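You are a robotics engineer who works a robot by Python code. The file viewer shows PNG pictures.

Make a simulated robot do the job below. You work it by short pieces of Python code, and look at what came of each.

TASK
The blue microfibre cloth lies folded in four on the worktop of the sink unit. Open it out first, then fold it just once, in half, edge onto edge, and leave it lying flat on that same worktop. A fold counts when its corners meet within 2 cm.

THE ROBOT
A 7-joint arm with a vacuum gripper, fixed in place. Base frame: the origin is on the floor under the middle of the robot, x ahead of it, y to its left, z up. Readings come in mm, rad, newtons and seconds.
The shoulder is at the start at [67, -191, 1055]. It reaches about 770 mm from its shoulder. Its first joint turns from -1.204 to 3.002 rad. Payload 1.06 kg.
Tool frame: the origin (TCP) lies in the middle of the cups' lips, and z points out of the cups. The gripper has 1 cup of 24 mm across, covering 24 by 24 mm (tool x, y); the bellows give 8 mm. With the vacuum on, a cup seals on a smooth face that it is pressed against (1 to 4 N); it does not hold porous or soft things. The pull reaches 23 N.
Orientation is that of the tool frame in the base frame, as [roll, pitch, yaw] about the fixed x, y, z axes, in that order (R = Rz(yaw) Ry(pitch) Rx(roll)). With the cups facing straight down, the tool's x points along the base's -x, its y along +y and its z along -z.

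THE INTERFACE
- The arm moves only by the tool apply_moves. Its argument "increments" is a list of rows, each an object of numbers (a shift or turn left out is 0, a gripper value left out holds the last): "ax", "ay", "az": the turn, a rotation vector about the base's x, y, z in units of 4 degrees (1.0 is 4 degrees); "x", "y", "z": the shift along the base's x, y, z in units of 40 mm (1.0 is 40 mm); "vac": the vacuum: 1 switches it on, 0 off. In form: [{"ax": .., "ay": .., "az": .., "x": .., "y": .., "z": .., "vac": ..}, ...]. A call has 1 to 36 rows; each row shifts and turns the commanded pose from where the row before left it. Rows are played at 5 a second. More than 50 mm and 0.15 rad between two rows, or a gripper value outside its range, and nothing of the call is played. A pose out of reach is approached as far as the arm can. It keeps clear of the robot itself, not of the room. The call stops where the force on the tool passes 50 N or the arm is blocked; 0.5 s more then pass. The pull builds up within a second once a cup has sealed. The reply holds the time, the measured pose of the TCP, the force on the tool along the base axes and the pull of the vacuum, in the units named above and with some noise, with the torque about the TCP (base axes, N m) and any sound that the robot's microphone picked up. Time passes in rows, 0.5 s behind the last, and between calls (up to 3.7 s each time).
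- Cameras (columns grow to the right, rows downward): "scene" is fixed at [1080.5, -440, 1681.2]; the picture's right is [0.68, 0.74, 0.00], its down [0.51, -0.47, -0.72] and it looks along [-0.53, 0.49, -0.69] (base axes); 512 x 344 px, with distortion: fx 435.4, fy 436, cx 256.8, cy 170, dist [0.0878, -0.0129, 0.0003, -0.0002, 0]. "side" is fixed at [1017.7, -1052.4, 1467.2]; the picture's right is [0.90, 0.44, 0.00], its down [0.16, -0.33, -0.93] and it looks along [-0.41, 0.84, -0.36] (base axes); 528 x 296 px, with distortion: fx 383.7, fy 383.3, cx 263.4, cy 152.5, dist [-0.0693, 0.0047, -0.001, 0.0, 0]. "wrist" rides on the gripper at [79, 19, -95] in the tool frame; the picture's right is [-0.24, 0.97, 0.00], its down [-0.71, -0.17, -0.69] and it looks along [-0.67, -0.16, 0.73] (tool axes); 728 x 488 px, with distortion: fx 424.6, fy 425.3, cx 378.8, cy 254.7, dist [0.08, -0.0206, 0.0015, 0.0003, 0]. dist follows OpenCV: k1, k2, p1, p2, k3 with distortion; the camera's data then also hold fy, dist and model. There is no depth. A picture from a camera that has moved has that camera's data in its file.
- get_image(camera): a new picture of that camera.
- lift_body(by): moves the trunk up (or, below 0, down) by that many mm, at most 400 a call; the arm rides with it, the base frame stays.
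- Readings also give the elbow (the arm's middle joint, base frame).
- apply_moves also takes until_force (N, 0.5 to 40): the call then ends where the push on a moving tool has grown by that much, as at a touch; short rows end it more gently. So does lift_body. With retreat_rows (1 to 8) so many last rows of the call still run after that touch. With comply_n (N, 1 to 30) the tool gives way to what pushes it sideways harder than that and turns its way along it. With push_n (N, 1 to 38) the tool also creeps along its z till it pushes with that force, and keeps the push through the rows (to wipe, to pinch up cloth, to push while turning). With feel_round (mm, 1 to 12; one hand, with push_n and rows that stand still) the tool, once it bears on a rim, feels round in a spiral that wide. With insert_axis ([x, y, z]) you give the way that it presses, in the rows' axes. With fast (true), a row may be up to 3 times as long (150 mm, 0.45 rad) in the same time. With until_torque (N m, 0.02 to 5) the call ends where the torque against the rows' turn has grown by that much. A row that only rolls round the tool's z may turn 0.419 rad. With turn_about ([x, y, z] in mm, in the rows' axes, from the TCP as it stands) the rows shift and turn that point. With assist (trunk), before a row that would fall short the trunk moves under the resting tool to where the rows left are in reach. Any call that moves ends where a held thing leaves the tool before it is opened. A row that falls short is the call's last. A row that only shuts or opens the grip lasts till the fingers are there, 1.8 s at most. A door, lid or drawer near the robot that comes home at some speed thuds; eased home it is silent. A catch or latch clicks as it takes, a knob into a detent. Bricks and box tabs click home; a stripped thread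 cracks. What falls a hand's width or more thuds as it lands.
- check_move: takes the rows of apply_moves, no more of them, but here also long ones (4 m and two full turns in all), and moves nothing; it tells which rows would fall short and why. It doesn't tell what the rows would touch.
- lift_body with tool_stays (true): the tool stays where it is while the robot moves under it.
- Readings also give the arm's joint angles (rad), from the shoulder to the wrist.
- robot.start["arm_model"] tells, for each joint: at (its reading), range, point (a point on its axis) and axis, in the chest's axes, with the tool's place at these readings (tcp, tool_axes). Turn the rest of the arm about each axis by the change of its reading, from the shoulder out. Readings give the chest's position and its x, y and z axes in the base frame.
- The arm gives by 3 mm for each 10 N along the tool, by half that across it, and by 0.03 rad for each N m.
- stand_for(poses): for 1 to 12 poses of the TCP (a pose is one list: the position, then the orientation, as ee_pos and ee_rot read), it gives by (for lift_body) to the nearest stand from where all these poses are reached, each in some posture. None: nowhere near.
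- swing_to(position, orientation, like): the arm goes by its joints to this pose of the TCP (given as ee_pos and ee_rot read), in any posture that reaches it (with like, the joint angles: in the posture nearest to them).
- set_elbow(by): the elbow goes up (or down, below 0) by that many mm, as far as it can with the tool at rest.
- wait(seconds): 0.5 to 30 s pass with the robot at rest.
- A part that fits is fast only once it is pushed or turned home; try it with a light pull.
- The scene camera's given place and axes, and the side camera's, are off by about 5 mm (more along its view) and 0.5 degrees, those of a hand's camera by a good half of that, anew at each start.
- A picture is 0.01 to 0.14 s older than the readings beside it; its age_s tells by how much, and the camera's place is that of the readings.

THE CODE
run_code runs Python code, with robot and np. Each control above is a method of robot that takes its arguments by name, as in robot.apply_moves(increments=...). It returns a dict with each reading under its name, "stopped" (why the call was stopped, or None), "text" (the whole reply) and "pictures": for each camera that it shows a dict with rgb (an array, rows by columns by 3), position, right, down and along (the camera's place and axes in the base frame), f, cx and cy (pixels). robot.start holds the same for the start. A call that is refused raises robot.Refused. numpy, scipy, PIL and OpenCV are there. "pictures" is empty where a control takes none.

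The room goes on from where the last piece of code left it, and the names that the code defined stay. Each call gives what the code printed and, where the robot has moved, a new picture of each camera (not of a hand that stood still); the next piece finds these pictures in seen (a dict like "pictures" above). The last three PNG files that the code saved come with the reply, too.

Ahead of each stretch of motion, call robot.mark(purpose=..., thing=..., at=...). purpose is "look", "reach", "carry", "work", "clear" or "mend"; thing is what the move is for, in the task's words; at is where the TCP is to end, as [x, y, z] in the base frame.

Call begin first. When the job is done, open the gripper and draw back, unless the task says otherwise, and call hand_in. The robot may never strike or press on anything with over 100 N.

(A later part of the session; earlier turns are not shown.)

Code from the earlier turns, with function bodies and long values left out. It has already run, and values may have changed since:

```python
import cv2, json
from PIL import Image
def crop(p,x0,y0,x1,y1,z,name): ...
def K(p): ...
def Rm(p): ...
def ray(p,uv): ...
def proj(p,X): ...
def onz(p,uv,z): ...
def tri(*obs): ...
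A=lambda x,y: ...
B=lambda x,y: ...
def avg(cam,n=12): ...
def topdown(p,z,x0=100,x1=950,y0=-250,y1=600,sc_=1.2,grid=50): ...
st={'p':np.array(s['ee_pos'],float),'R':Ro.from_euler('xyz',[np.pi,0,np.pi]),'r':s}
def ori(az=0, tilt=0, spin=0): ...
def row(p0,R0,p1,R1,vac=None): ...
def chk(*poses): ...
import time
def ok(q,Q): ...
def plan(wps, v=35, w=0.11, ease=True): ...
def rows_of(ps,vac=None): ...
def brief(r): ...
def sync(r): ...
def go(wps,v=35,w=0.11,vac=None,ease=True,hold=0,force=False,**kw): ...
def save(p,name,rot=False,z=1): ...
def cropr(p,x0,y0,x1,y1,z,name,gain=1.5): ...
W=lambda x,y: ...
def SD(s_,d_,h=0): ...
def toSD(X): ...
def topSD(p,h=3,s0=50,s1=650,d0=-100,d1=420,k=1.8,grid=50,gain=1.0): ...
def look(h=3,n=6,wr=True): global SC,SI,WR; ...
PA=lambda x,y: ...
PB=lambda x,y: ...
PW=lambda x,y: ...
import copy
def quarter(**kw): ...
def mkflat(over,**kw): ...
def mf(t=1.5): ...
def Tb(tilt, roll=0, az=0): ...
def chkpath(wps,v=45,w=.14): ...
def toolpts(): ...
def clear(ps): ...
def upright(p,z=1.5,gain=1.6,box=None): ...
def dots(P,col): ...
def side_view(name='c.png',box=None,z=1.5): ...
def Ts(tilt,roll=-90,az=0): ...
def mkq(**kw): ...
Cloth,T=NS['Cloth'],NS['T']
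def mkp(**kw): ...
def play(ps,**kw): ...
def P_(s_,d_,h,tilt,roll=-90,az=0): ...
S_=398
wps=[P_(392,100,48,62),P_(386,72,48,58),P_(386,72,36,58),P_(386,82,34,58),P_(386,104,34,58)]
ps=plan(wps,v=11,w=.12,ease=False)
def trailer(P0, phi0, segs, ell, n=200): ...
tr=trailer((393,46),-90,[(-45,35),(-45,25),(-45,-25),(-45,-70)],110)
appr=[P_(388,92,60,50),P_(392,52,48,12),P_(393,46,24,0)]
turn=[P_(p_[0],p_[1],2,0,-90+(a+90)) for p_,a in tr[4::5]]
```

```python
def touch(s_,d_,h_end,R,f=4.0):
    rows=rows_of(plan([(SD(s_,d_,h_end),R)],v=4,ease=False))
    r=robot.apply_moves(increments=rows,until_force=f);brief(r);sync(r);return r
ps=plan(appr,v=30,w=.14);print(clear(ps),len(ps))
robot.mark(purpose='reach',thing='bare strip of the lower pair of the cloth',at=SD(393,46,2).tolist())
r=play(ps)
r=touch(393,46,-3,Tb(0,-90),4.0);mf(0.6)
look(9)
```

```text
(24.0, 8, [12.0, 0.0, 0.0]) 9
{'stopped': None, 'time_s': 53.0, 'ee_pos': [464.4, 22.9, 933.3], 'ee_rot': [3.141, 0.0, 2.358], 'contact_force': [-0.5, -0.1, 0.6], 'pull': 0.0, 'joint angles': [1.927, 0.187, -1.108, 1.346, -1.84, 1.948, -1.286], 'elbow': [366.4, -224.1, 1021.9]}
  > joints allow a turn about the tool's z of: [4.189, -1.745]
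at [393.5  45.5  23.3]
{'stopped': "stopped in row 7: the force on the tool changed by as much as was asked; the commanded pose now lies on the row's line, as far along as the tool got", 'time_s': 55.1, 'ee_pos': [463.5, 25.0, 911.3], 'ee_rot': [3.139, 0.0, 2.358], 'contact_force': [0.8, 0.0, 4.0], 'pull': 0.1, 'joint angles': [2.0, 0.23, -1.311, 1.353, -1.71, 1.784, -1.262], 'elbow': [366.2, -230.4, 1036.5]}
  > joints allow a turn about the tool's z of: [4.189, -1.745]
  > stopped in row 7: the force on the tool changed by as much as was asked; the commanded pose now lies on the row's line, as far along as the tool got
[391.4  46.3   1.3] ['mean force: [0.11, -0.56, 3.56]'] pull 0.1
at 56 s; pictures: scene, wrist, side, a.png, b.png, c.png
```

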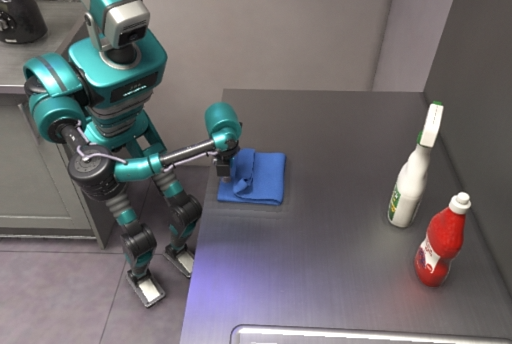

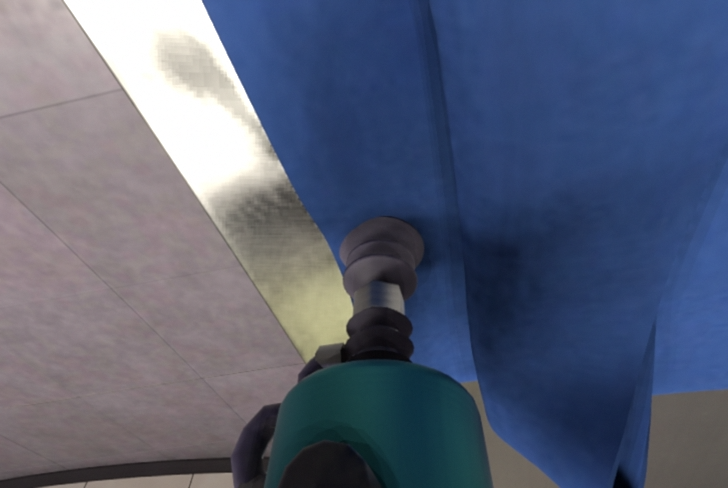

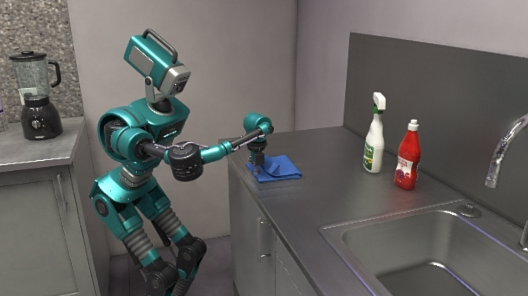

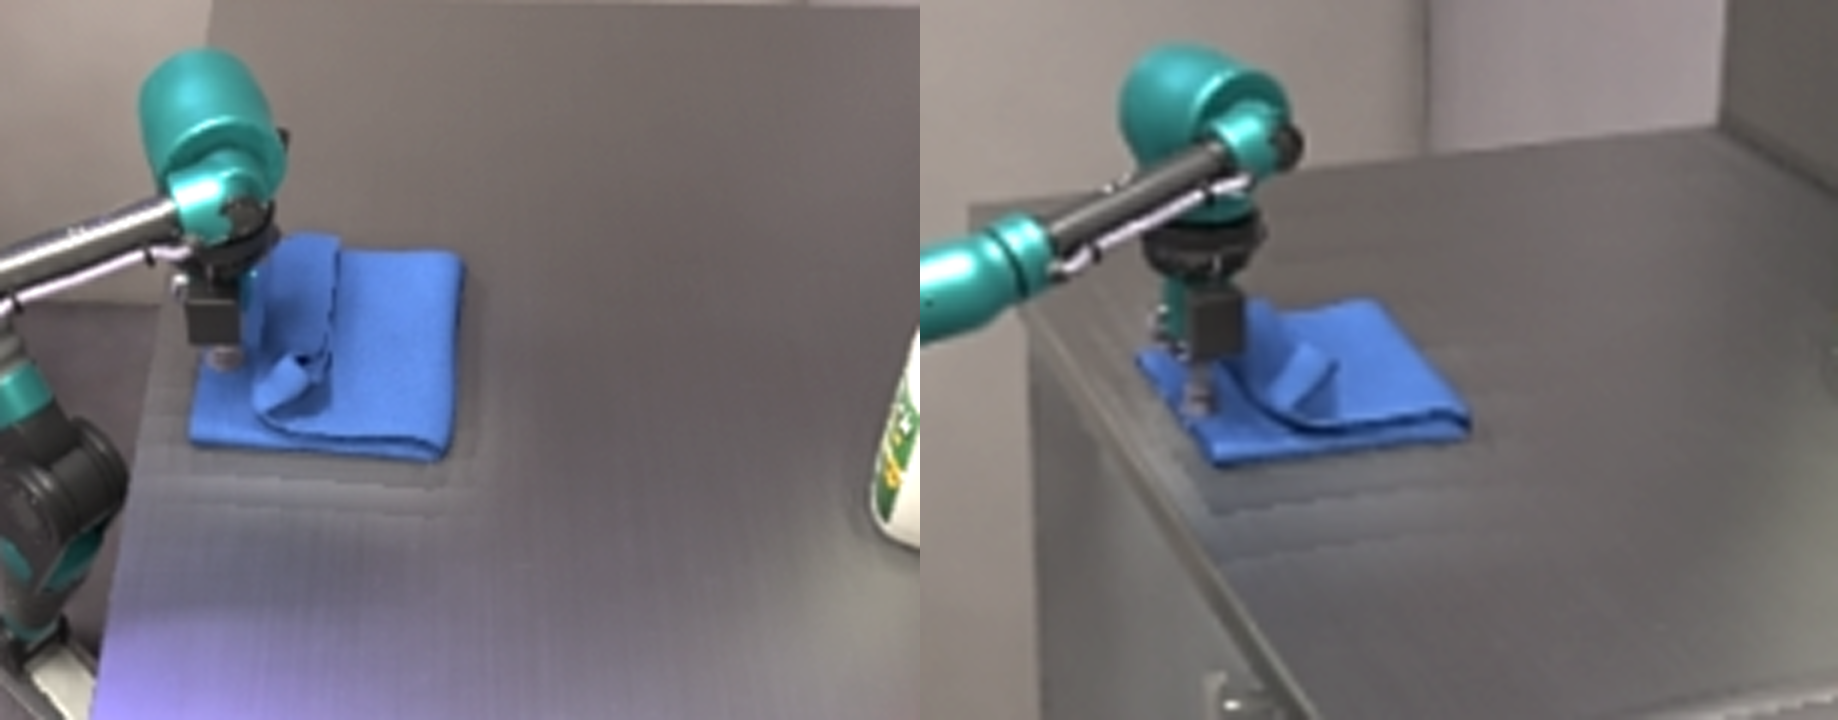

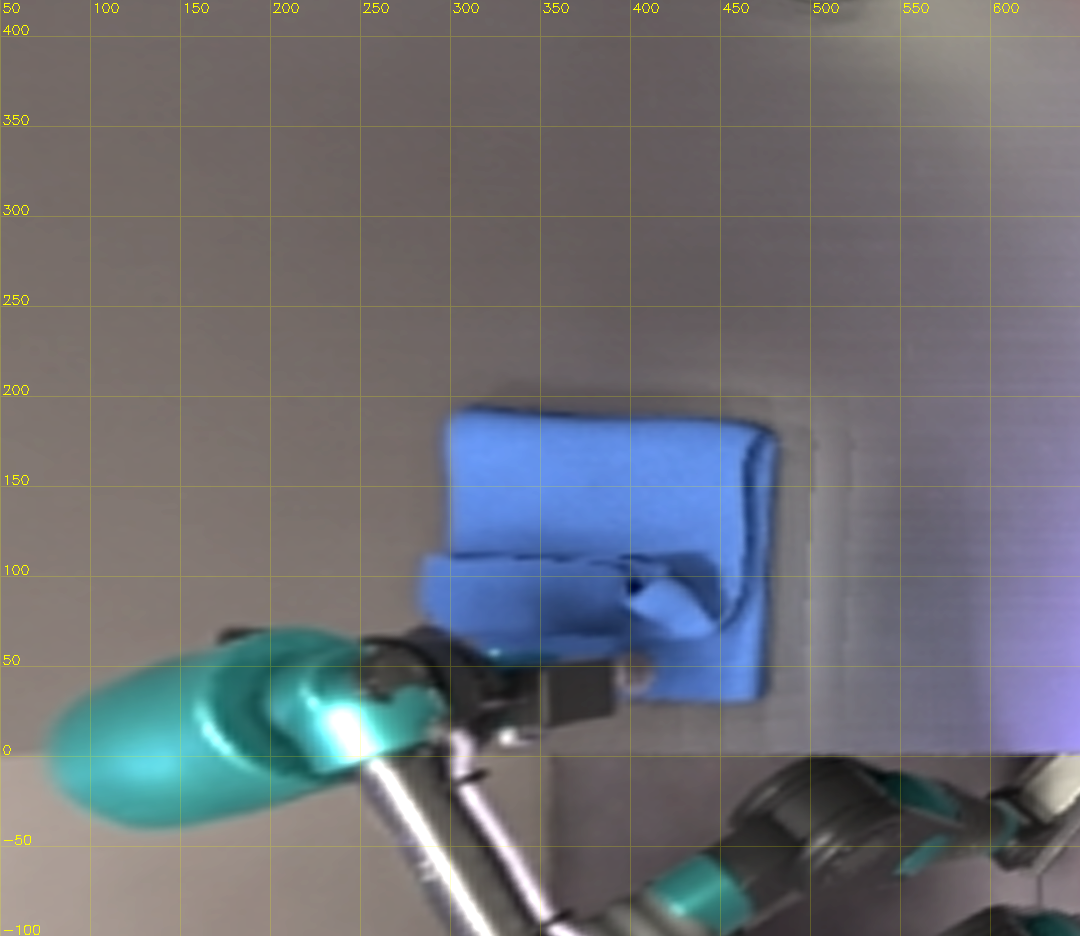

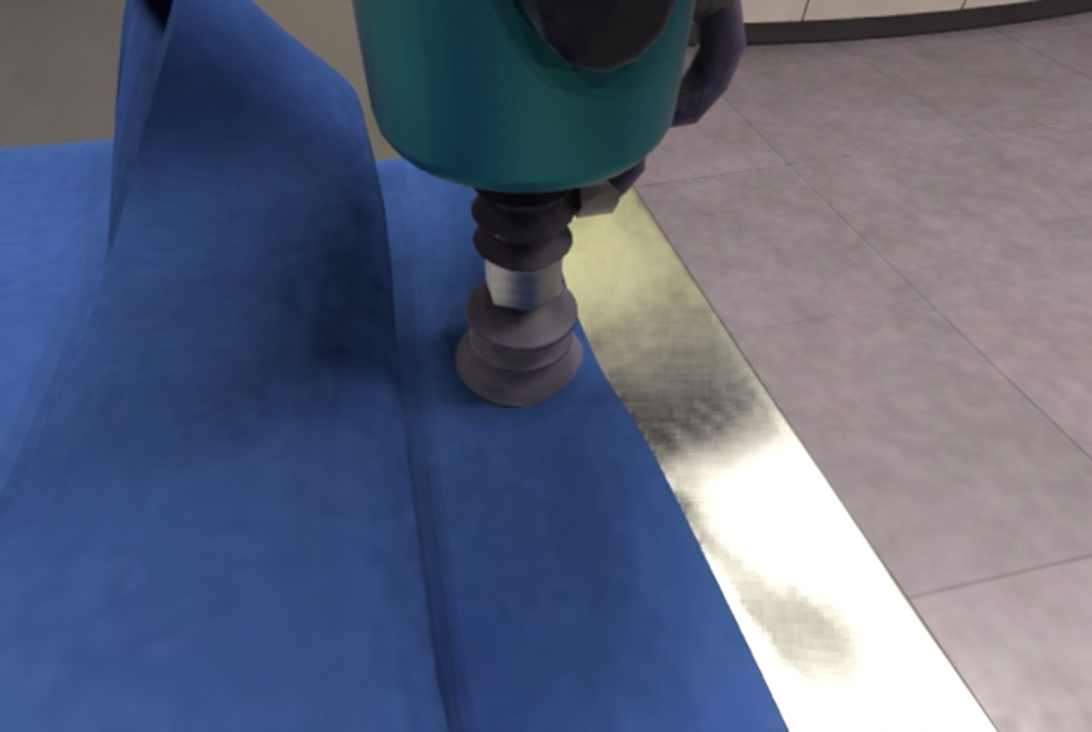

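```python
p0=toSD(st['p']);HP=float(p0[2])
tr=trailer(p0[:2],-90,[(-45,50),(-45,20),(-45,-50),(-45,-65)],105)
for p_,a in tr[4::5]:
    u=np.array([np.cos(np.radians(a)),np.sin(np.radians(a))]);v=np.array([-u[1],u[0]])
    cs=[p_+u*x+v*y for x in(15,-143) for y in(-85,85)]
    print(p_.round(),round(a),'com',(p_-63*u).round(),'min d',min(c[1] for c in cs).round())
turn=[P_(p_[0],p_[1],HP,0,-90+(a+90)) for p_,a in tr]
print(chkpath(turn[4::5]))
ps=plan(turn[:20],v=20,w=.13);print(len(ps))
robot.mark(purpose='work',thing='open the cloth: turn its fold toward the edge',at=ps[-1][0].tolist())
r=play(ps)
look(9)
```

```text
[346.  30.] -112 com [370.  88.] min d -16.0
[299.  32.] -135 com [343.  77.] min d -39.0
[267.  61.] -157 com [326.  85.] min d -24.0
[250.  99.] -180 com [313.  99.] min d 14.0
[282. 134.] -202 com [340. 110.] min d 1.0
[326. 154.] -225 com [370. 110.] min d -7.0
[378. 150.] -247 com [402.  92.] min d -14.0
[424. 127.] -270 com [424.  64.] min d -16.0
every row is in reach
14
{'stopped': None, 'time_s': 59.0, 'ee_pos': [401.0, 159.9, 910.4], 'ee_rot': [3.137, 0.0, 0.787], 'contact_force': [-0.1, -1.3, 3.7], 'pull': 0.0, 'joint angles': [2.072, -0.164, -1.414, 1.154, -1.651, 1.71, 0.522], 'elbow': [359.9, -110.4, 1057.6]}
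  > joints allow a turn about the tool's z of: [2.443, -3.491]
at [251.8  97.5   0.4]
at 59 s; pictures: scene, wrist, side, a.png, b.png, c.png
```

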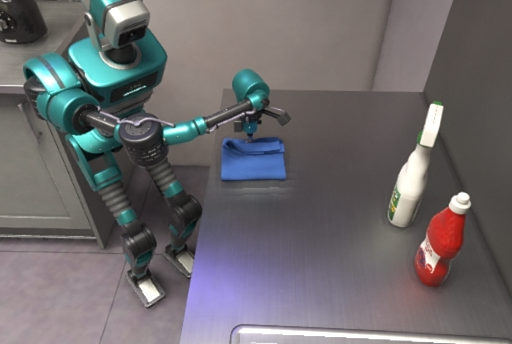

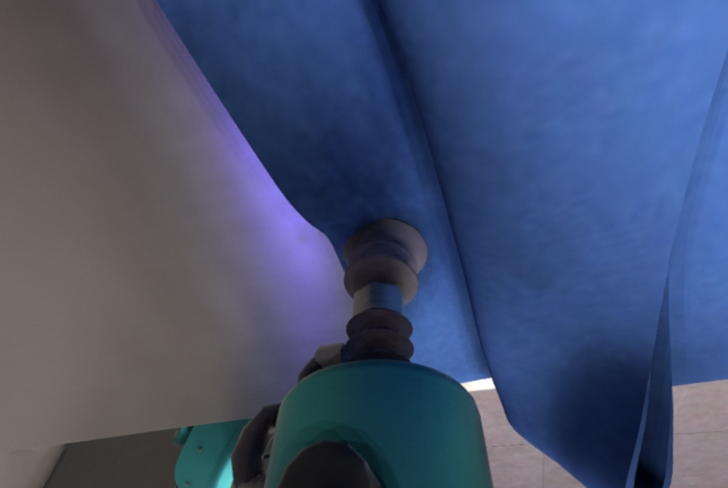

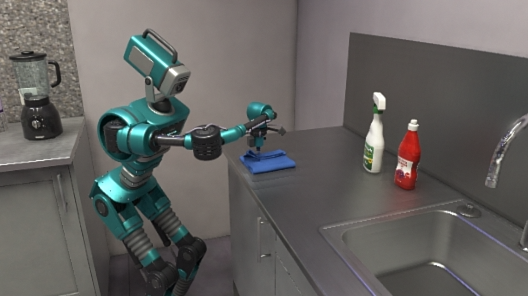

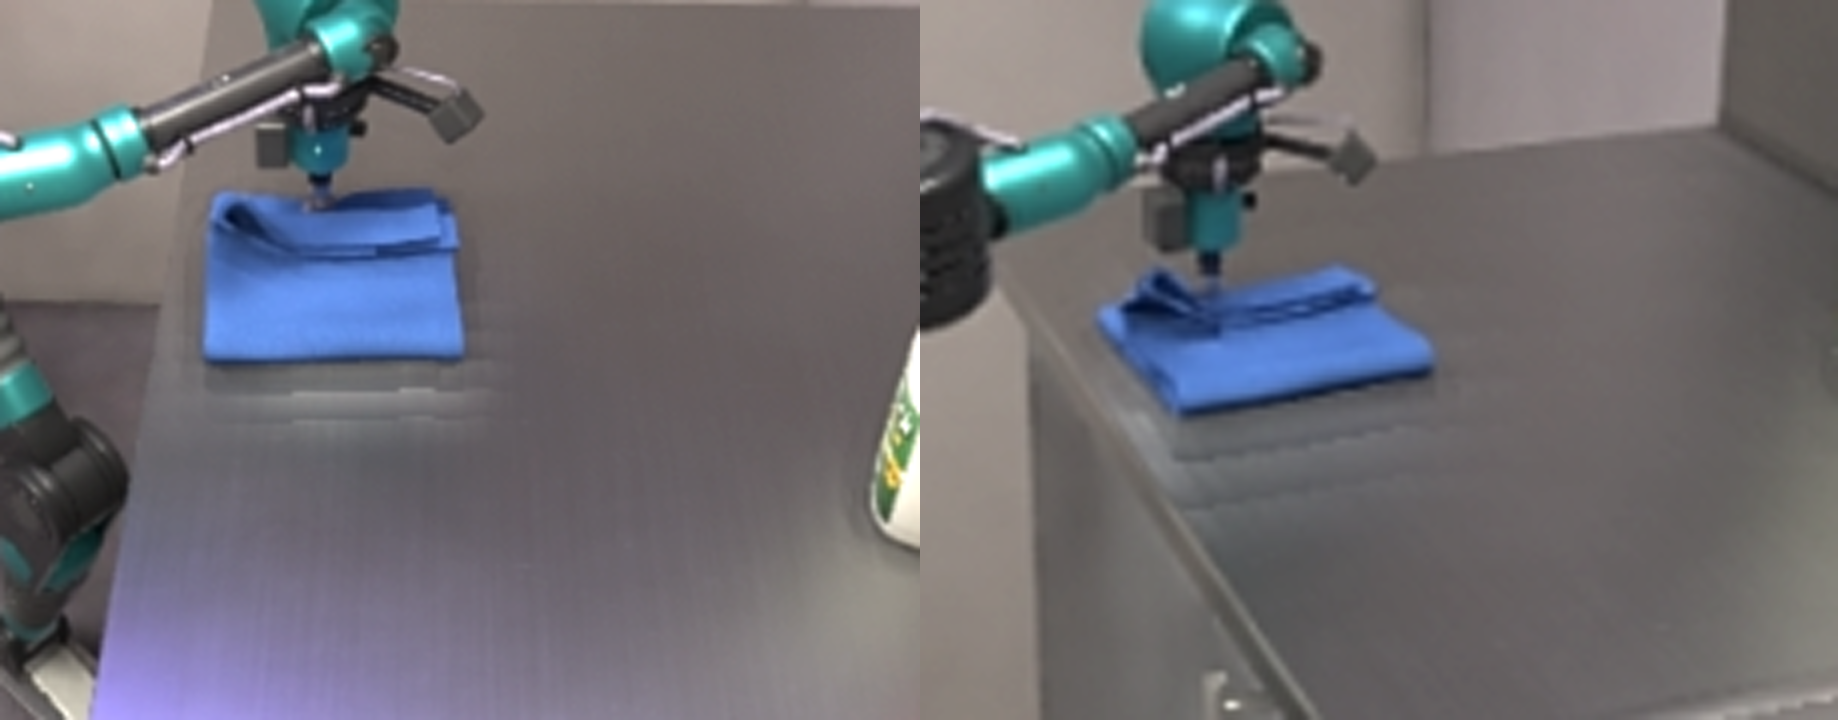

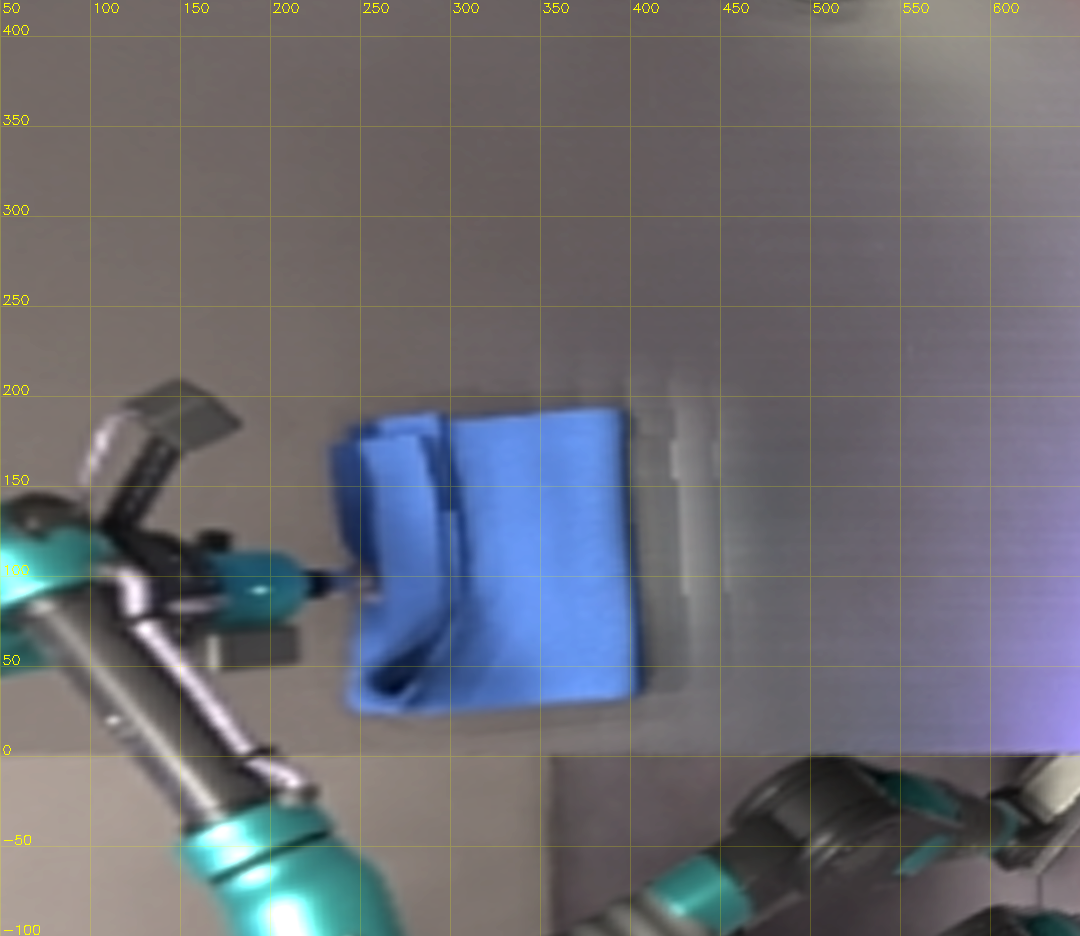

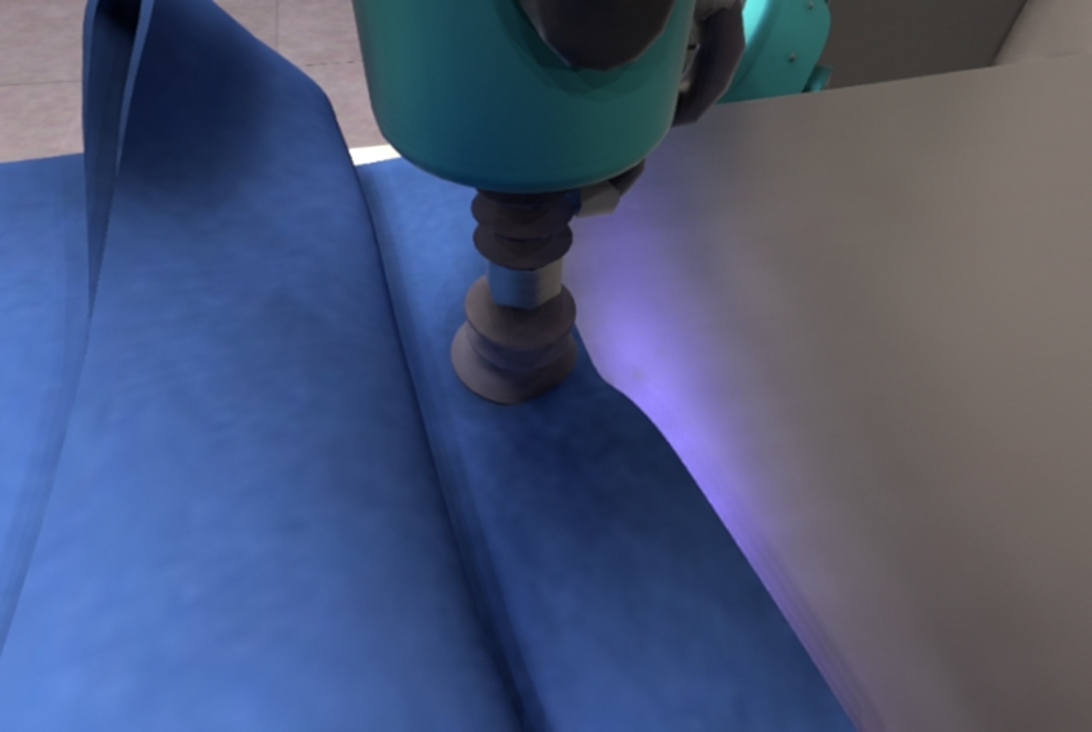

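```python
wps=turn[20:37]+[P_(402,125,HP,0,-267),P_(406,100,HP,0,-274),P_(406,65,HP,0,-274)]
ps=plan(wps,v=18,w=.13);print(len(ps))
robot.mark(purpose='work',thing='open the cloth: push its fold out over the edge',at=ps[-1][0].tolist())
r=play(ps)
def look2(h=5,n=6):
    global SC,SI,WR
    SC=avg('scene',n);SI=avg('side',n)
    a=np.clip(SC['rgb'][90:290,140:370]*1.25,0,255).astype('u1');b=np.clip(SI['rgb'][120:280,180:364]*1.25,0,255).astype('u1')
    a=cv2.resize(a,(920,800),interpolation=cv2.INTER_CUBIC);b=cv2.resize(b,(920,800),interpolation=cv2.INTER_CUBIC)
    Image.fromarray(np.hstack([a,b])).save('a.png');Image.fromarray(topSD(SC,h,gain=1.25)).save('b.png')
    WR=avg('wrist',3);save(WR,'c.png',True,1.5)
PA2=lambda x,y:(140+(x+.5)/4-.5,90+(y+.5)/4-.5)
PB2=lambda x,y:(180+(x-920+.5)/5-.5,120+(y+.5)/5-.5)
look2(9)
```

```text
17
{'stopped': None, 'time_s': 62.8, 'ee_pos': [488.4, 25.2, 912.1], 'ee_rot': [-3.139, 0.002, -0.85], 'contact_force': [0.9, 0.4, 3.7], 'pull': 0.2, 'joint angles': [2.054, 0.204, -1.384, 1.225, -1.662, 1.728, 1.862], 'elbow': [368.8, -226.7, 1050.6]}
  > joints allow a turn about the tool's z of: [1.047, -4.712]
at [408.8  64.1   2.1]
at 64 s; pictures: scene, wrist, side, a.png, b.png, c.png
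```

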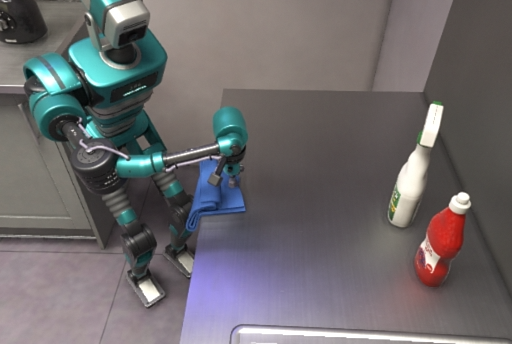

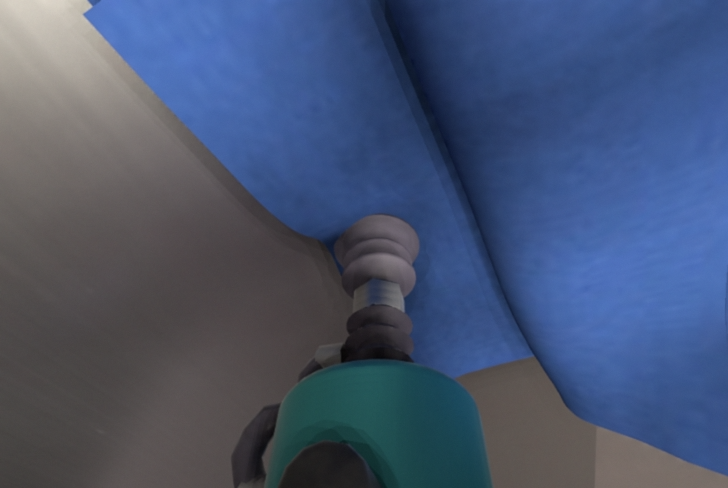

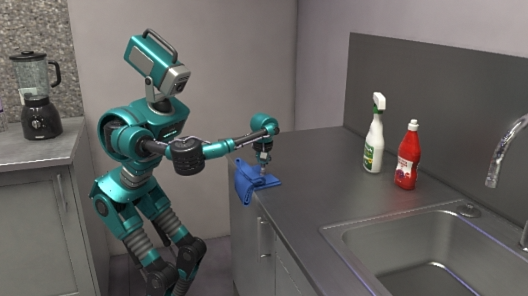

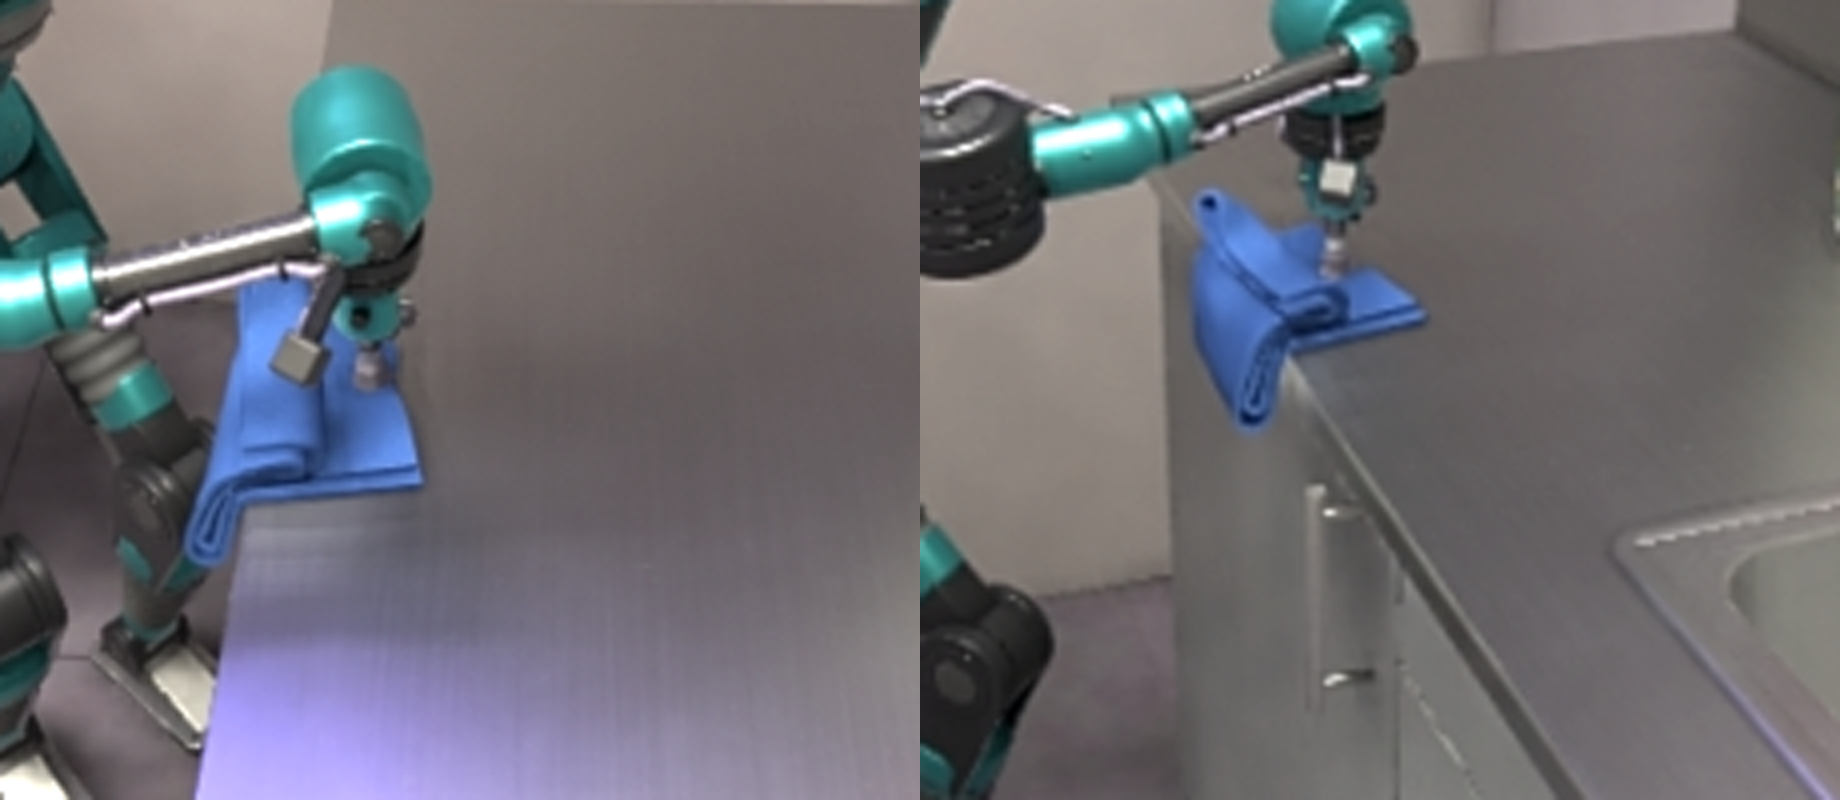

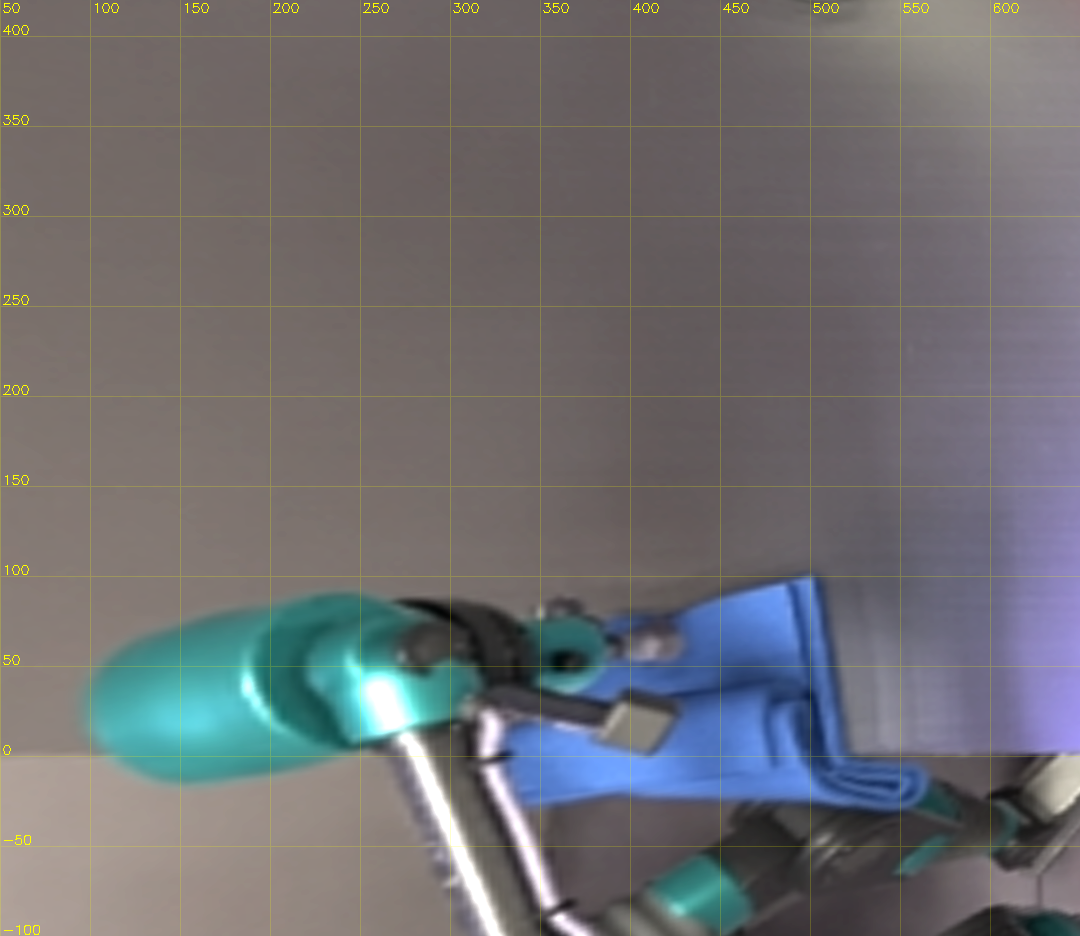

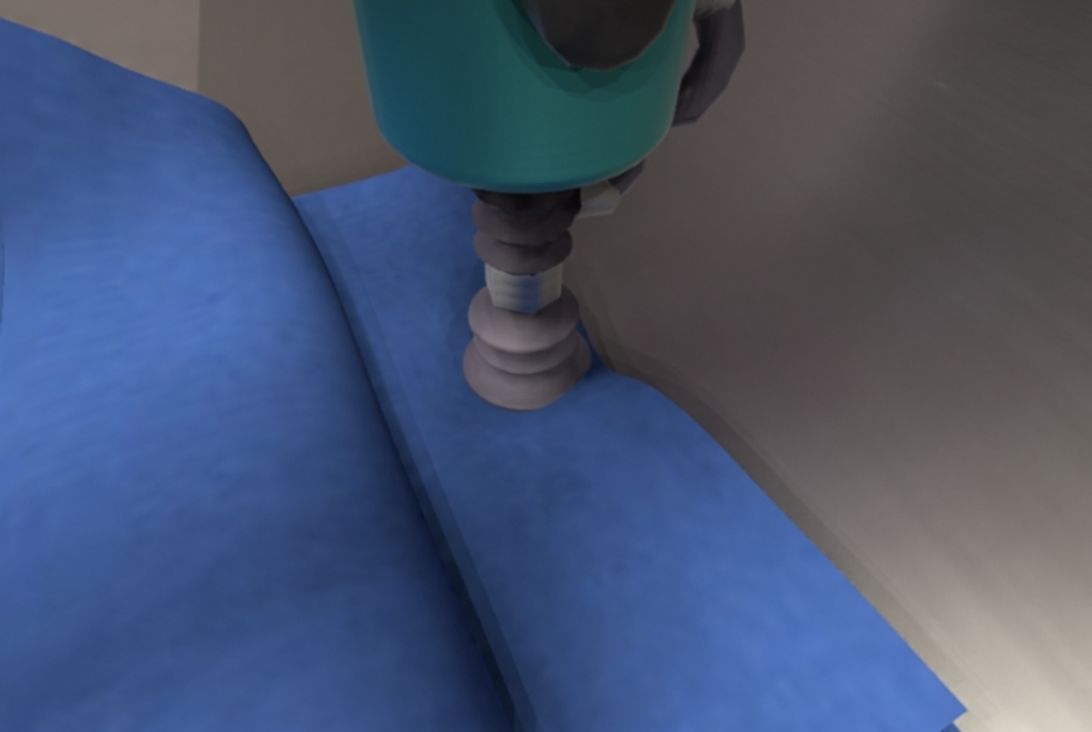

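```python
wps=[P_(402,45,HP,0,-280),P_(400,26,HP,0,-282)]
ps=plan(wps,v=9,w=.06,ease=False);print(len(ps))
robot.mark(purpose='work',thing='open the cloth: let its top pair fall open',at=ps[-1][0].tolist())
r=play(ps);mf(1.0)
look2(9)
```

```text
5
{'stopped': None, 'time_s': 65.2, 'ee_pos': [455.5, 2.3, 911.4], 'ee_rot': [-3.141, 0.004, -0.994], 'contact_force': [0.3, 0.2, 3.9], 'pull': 0.0, 'joint angles': [2.033, 0.316, -1.368, 1.438, -1.641, 1.744, 2.108], 'elbow': [363.2, -257.2, 1047.6]}
  > joints allow a turn about the tool's z of: [0.873, -5.061]
at [401.8  24.6   1.4]
[401.8  24.5   1.3] ['mean force: [0.47, 0.2, 3.74]'] pull 0.0
at 69 s; pictures: scene, wrist, side, a.png, b.png, c.png
```

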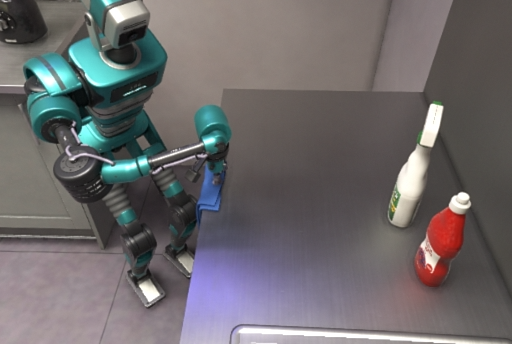

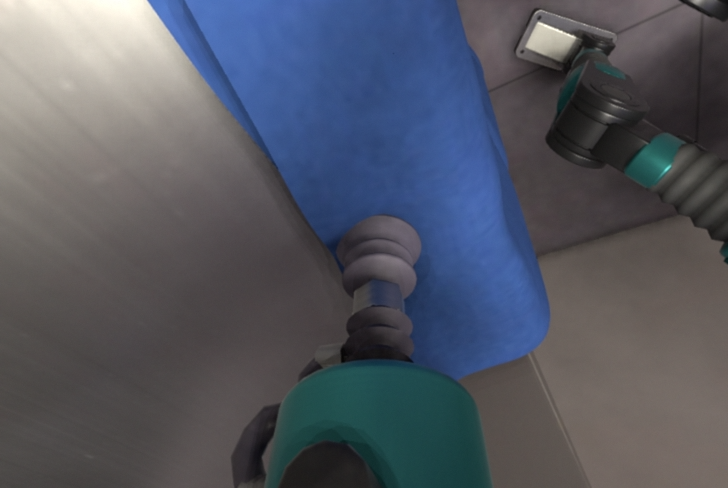

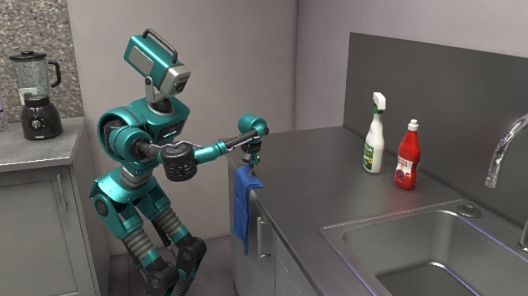

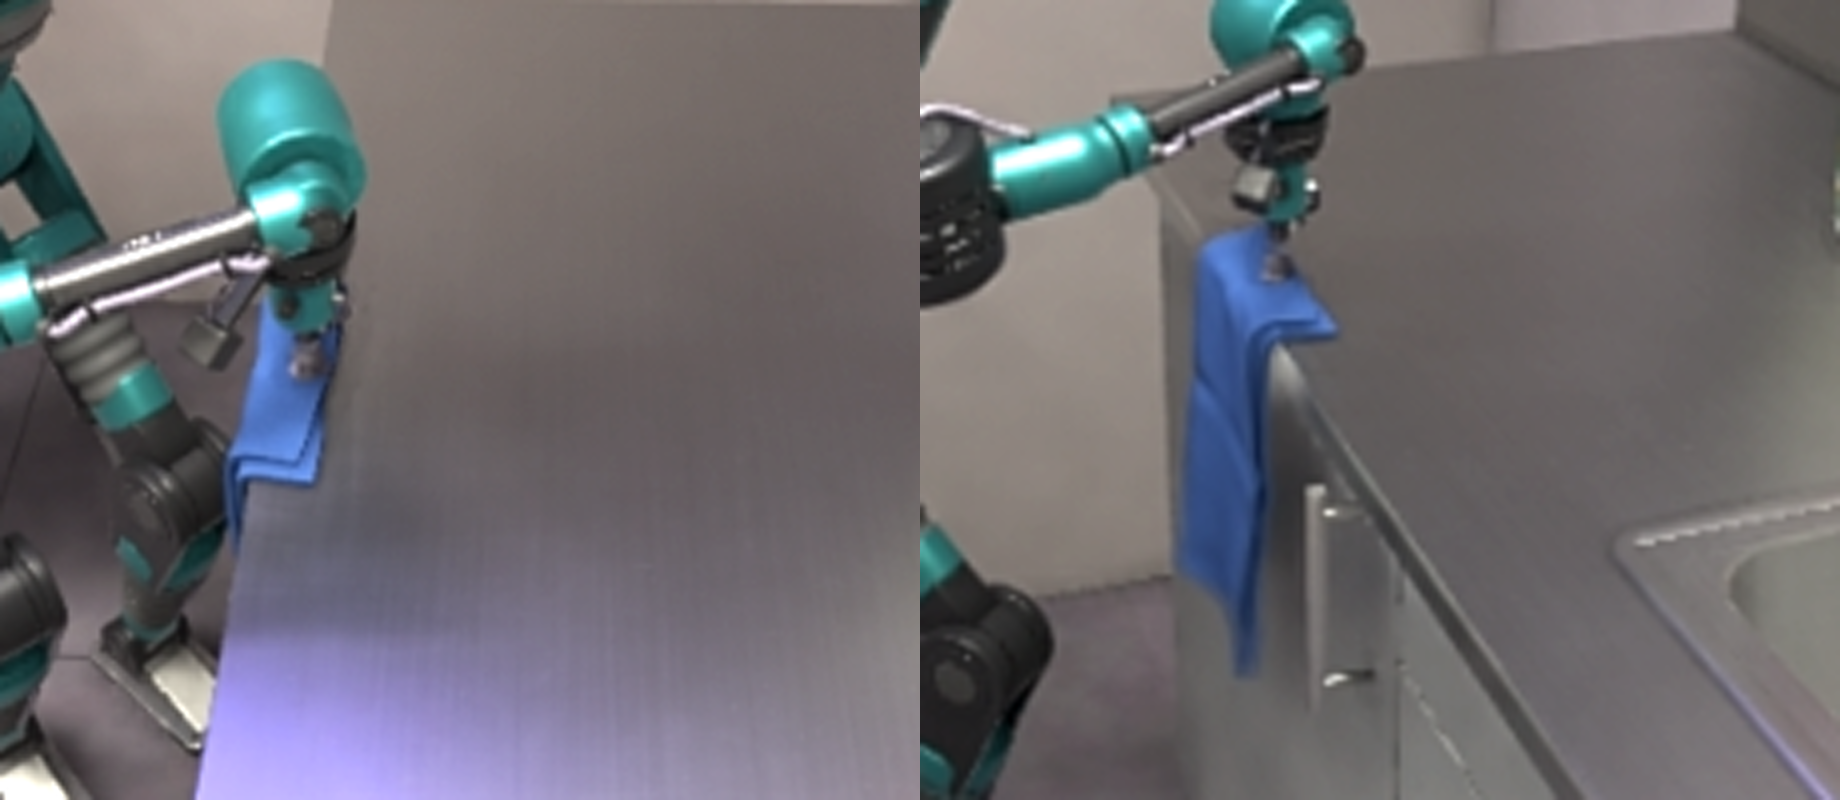

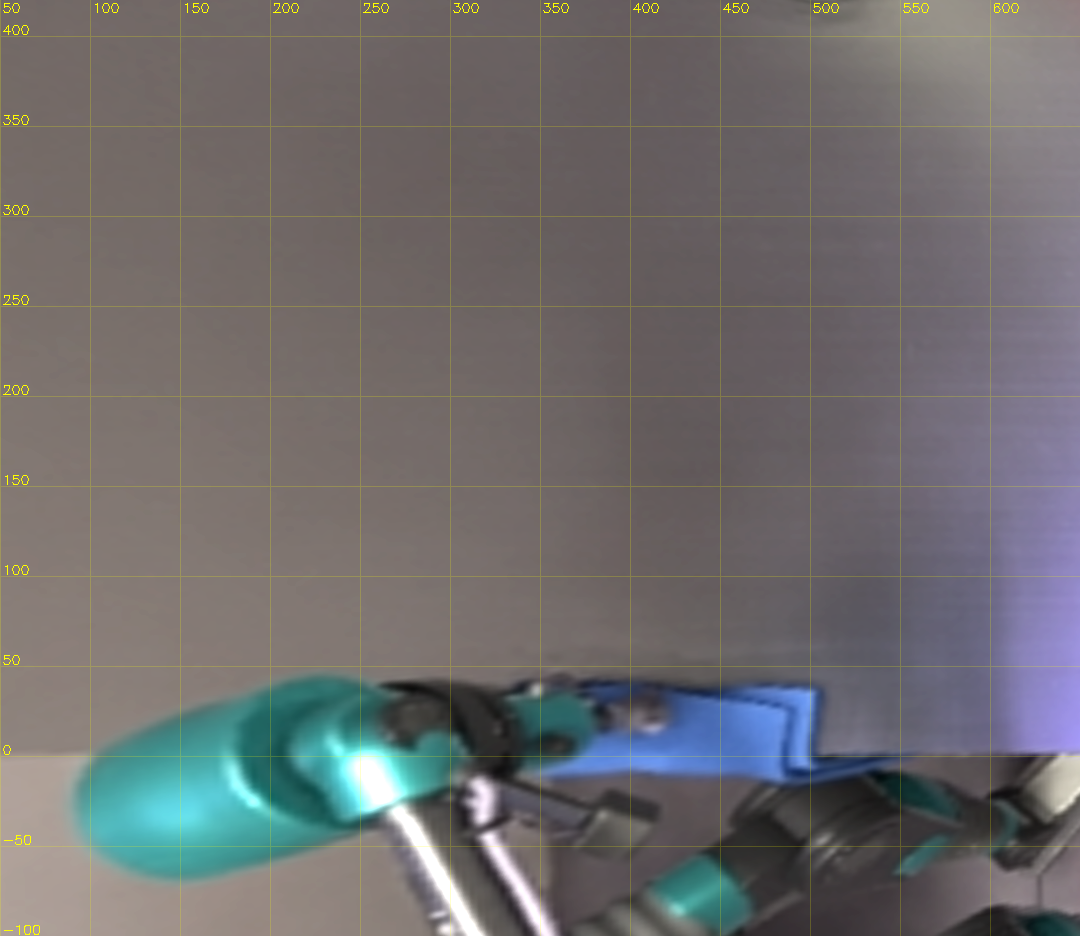

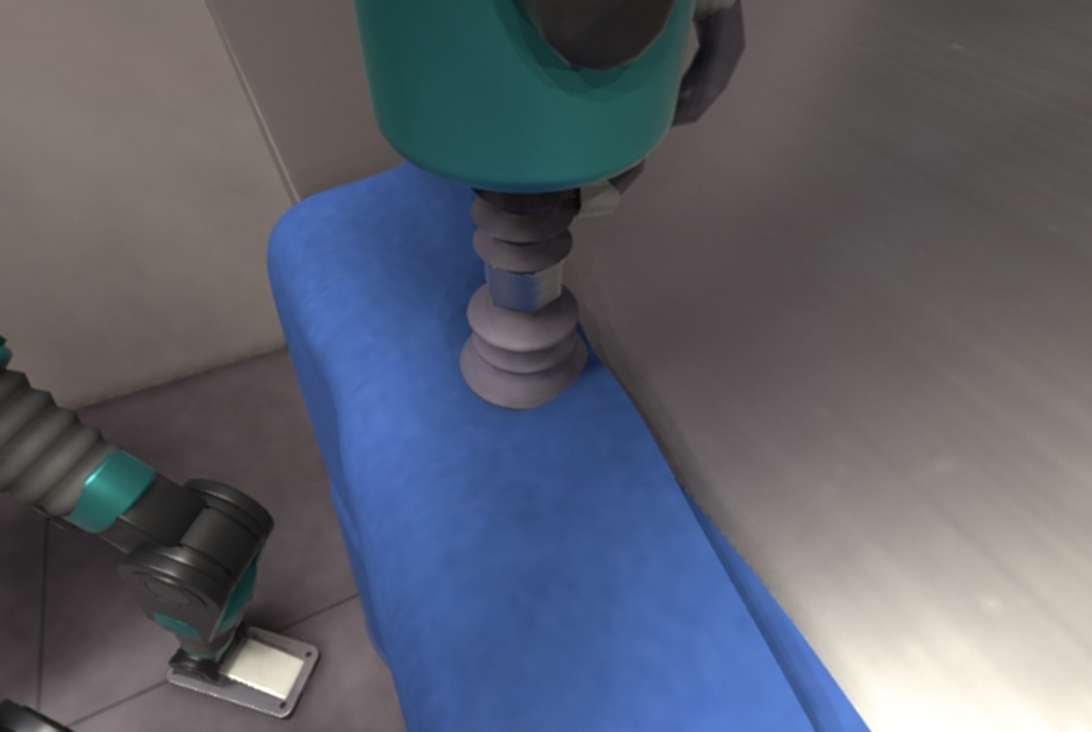

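```python
def mkh(top=150,**kw):
    c=Cloth(N=17,L=320,th=4.4,mt=.35,mc=1.,mu=1.6,shear=1,dt=.0014,**kw);c.fold(1,top,7,-1);c.x[...,1]+=-top+10;c.x[...,0]+=200;c.move(t=.4,snap=0);return c
H=mkh(Lg=13);print(H.corners().tolist(),H.x[...,2].max())
c=copy.deepcopy(H);e=c.x[8,-1];c.put((e[0],e[1],2),T());sel=np.zeros((17,17),bool);sel[:,-1]=True;print(c.grab(22,sel));c.frames=[]
t=time.time()
c.move((360,80,2),v=120);c.move((360,40,2),v=80);c.move((360,8,2),v=80);c.move(t=.8);c.move((360,50,2),v=80);c.move((360,110,2),v=120);c.move((360,180,2),v=150);c.move((360,280,2),v=150)
print(time.time()-t,c.corners().tolist());Image.fromarray(c.sheet(views=((-70,25),(-90,89.9)),n=8,W=240,k=.5,c=(360,60,-40))).save('a.png')
```

```text
[[201.0, 151.0, 7.0], [200.0, 175.0, 2.0], [521.0, 152.0, 7.0], [520.0, 176.0, 2.0]] 30.733750474335416
3
9.223078727722168 [[236.0, -5.0, -60.0], [201.0, 260.0, 2.0], [497.0, -13.0, -55.0], [518.0, 264.0, 2.0]]
at 69 s; pictures: a.png
```

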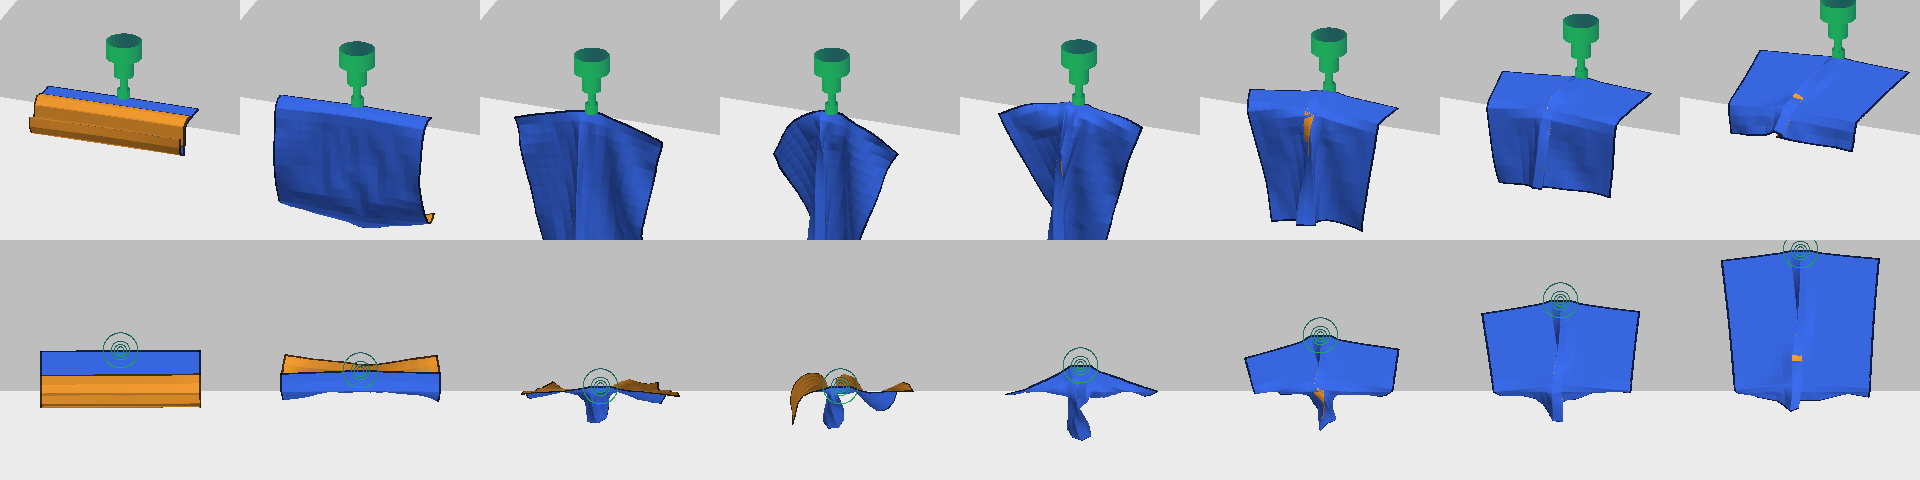

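```python
def mkhang(N1,s0,on,**kw):
    c=Cloth(N=17,N1=N1,L=320,mt=.33,mc=1.,mu=1.6,shear=1,dt=.0016,**kw);c.x[...,0]+=s0
    y=c.x[...,1]-(320-on);k=y<8;a=np.clip((8-y)/12,0,1.57);rest=np.maximum(8-y-12*1.57,0)
    c.x[...,1]=np.where(k,8-12*np.sin(a),y);c.x[...,2]=np.where(k,c.th/2-12*(1-np.cos(a))-rest,c.th/2);return c
c=mkhang(9,322,38,th=8,Lg=16);c.put((402,26,2),T());c.grab(24);c.move(t=.2,snap=0)
path=[(420,100,-8),(440,150,-5),(400,166,12),(340,166,32),(280,160,50),(230,135,66),(205,100,80),(203,70,90)]
for a,b,h in path:c.move((a,b,2),T(90,0,90+h),v=130)
c.move(t=.2)
print(c.corners().tolist());Image.fromarray(c.sheet(views=((-70,25),(-90,89.9)),n=8,W=240,k=.5,c=(360,60,-40))).save('a.png')
print(chkpath([P_(a,b,HP,0,-282+h) for a,b,h in path]))
```

```text
[[432.0, -10.0, -109.0], [181.0, -3.0, -5.0], [509.0, 32.0, 4.0], [206.0, 150.0, 4.0]]
every row is in reach
at 70 s; pictures: scene, wrist, side, a.png
```

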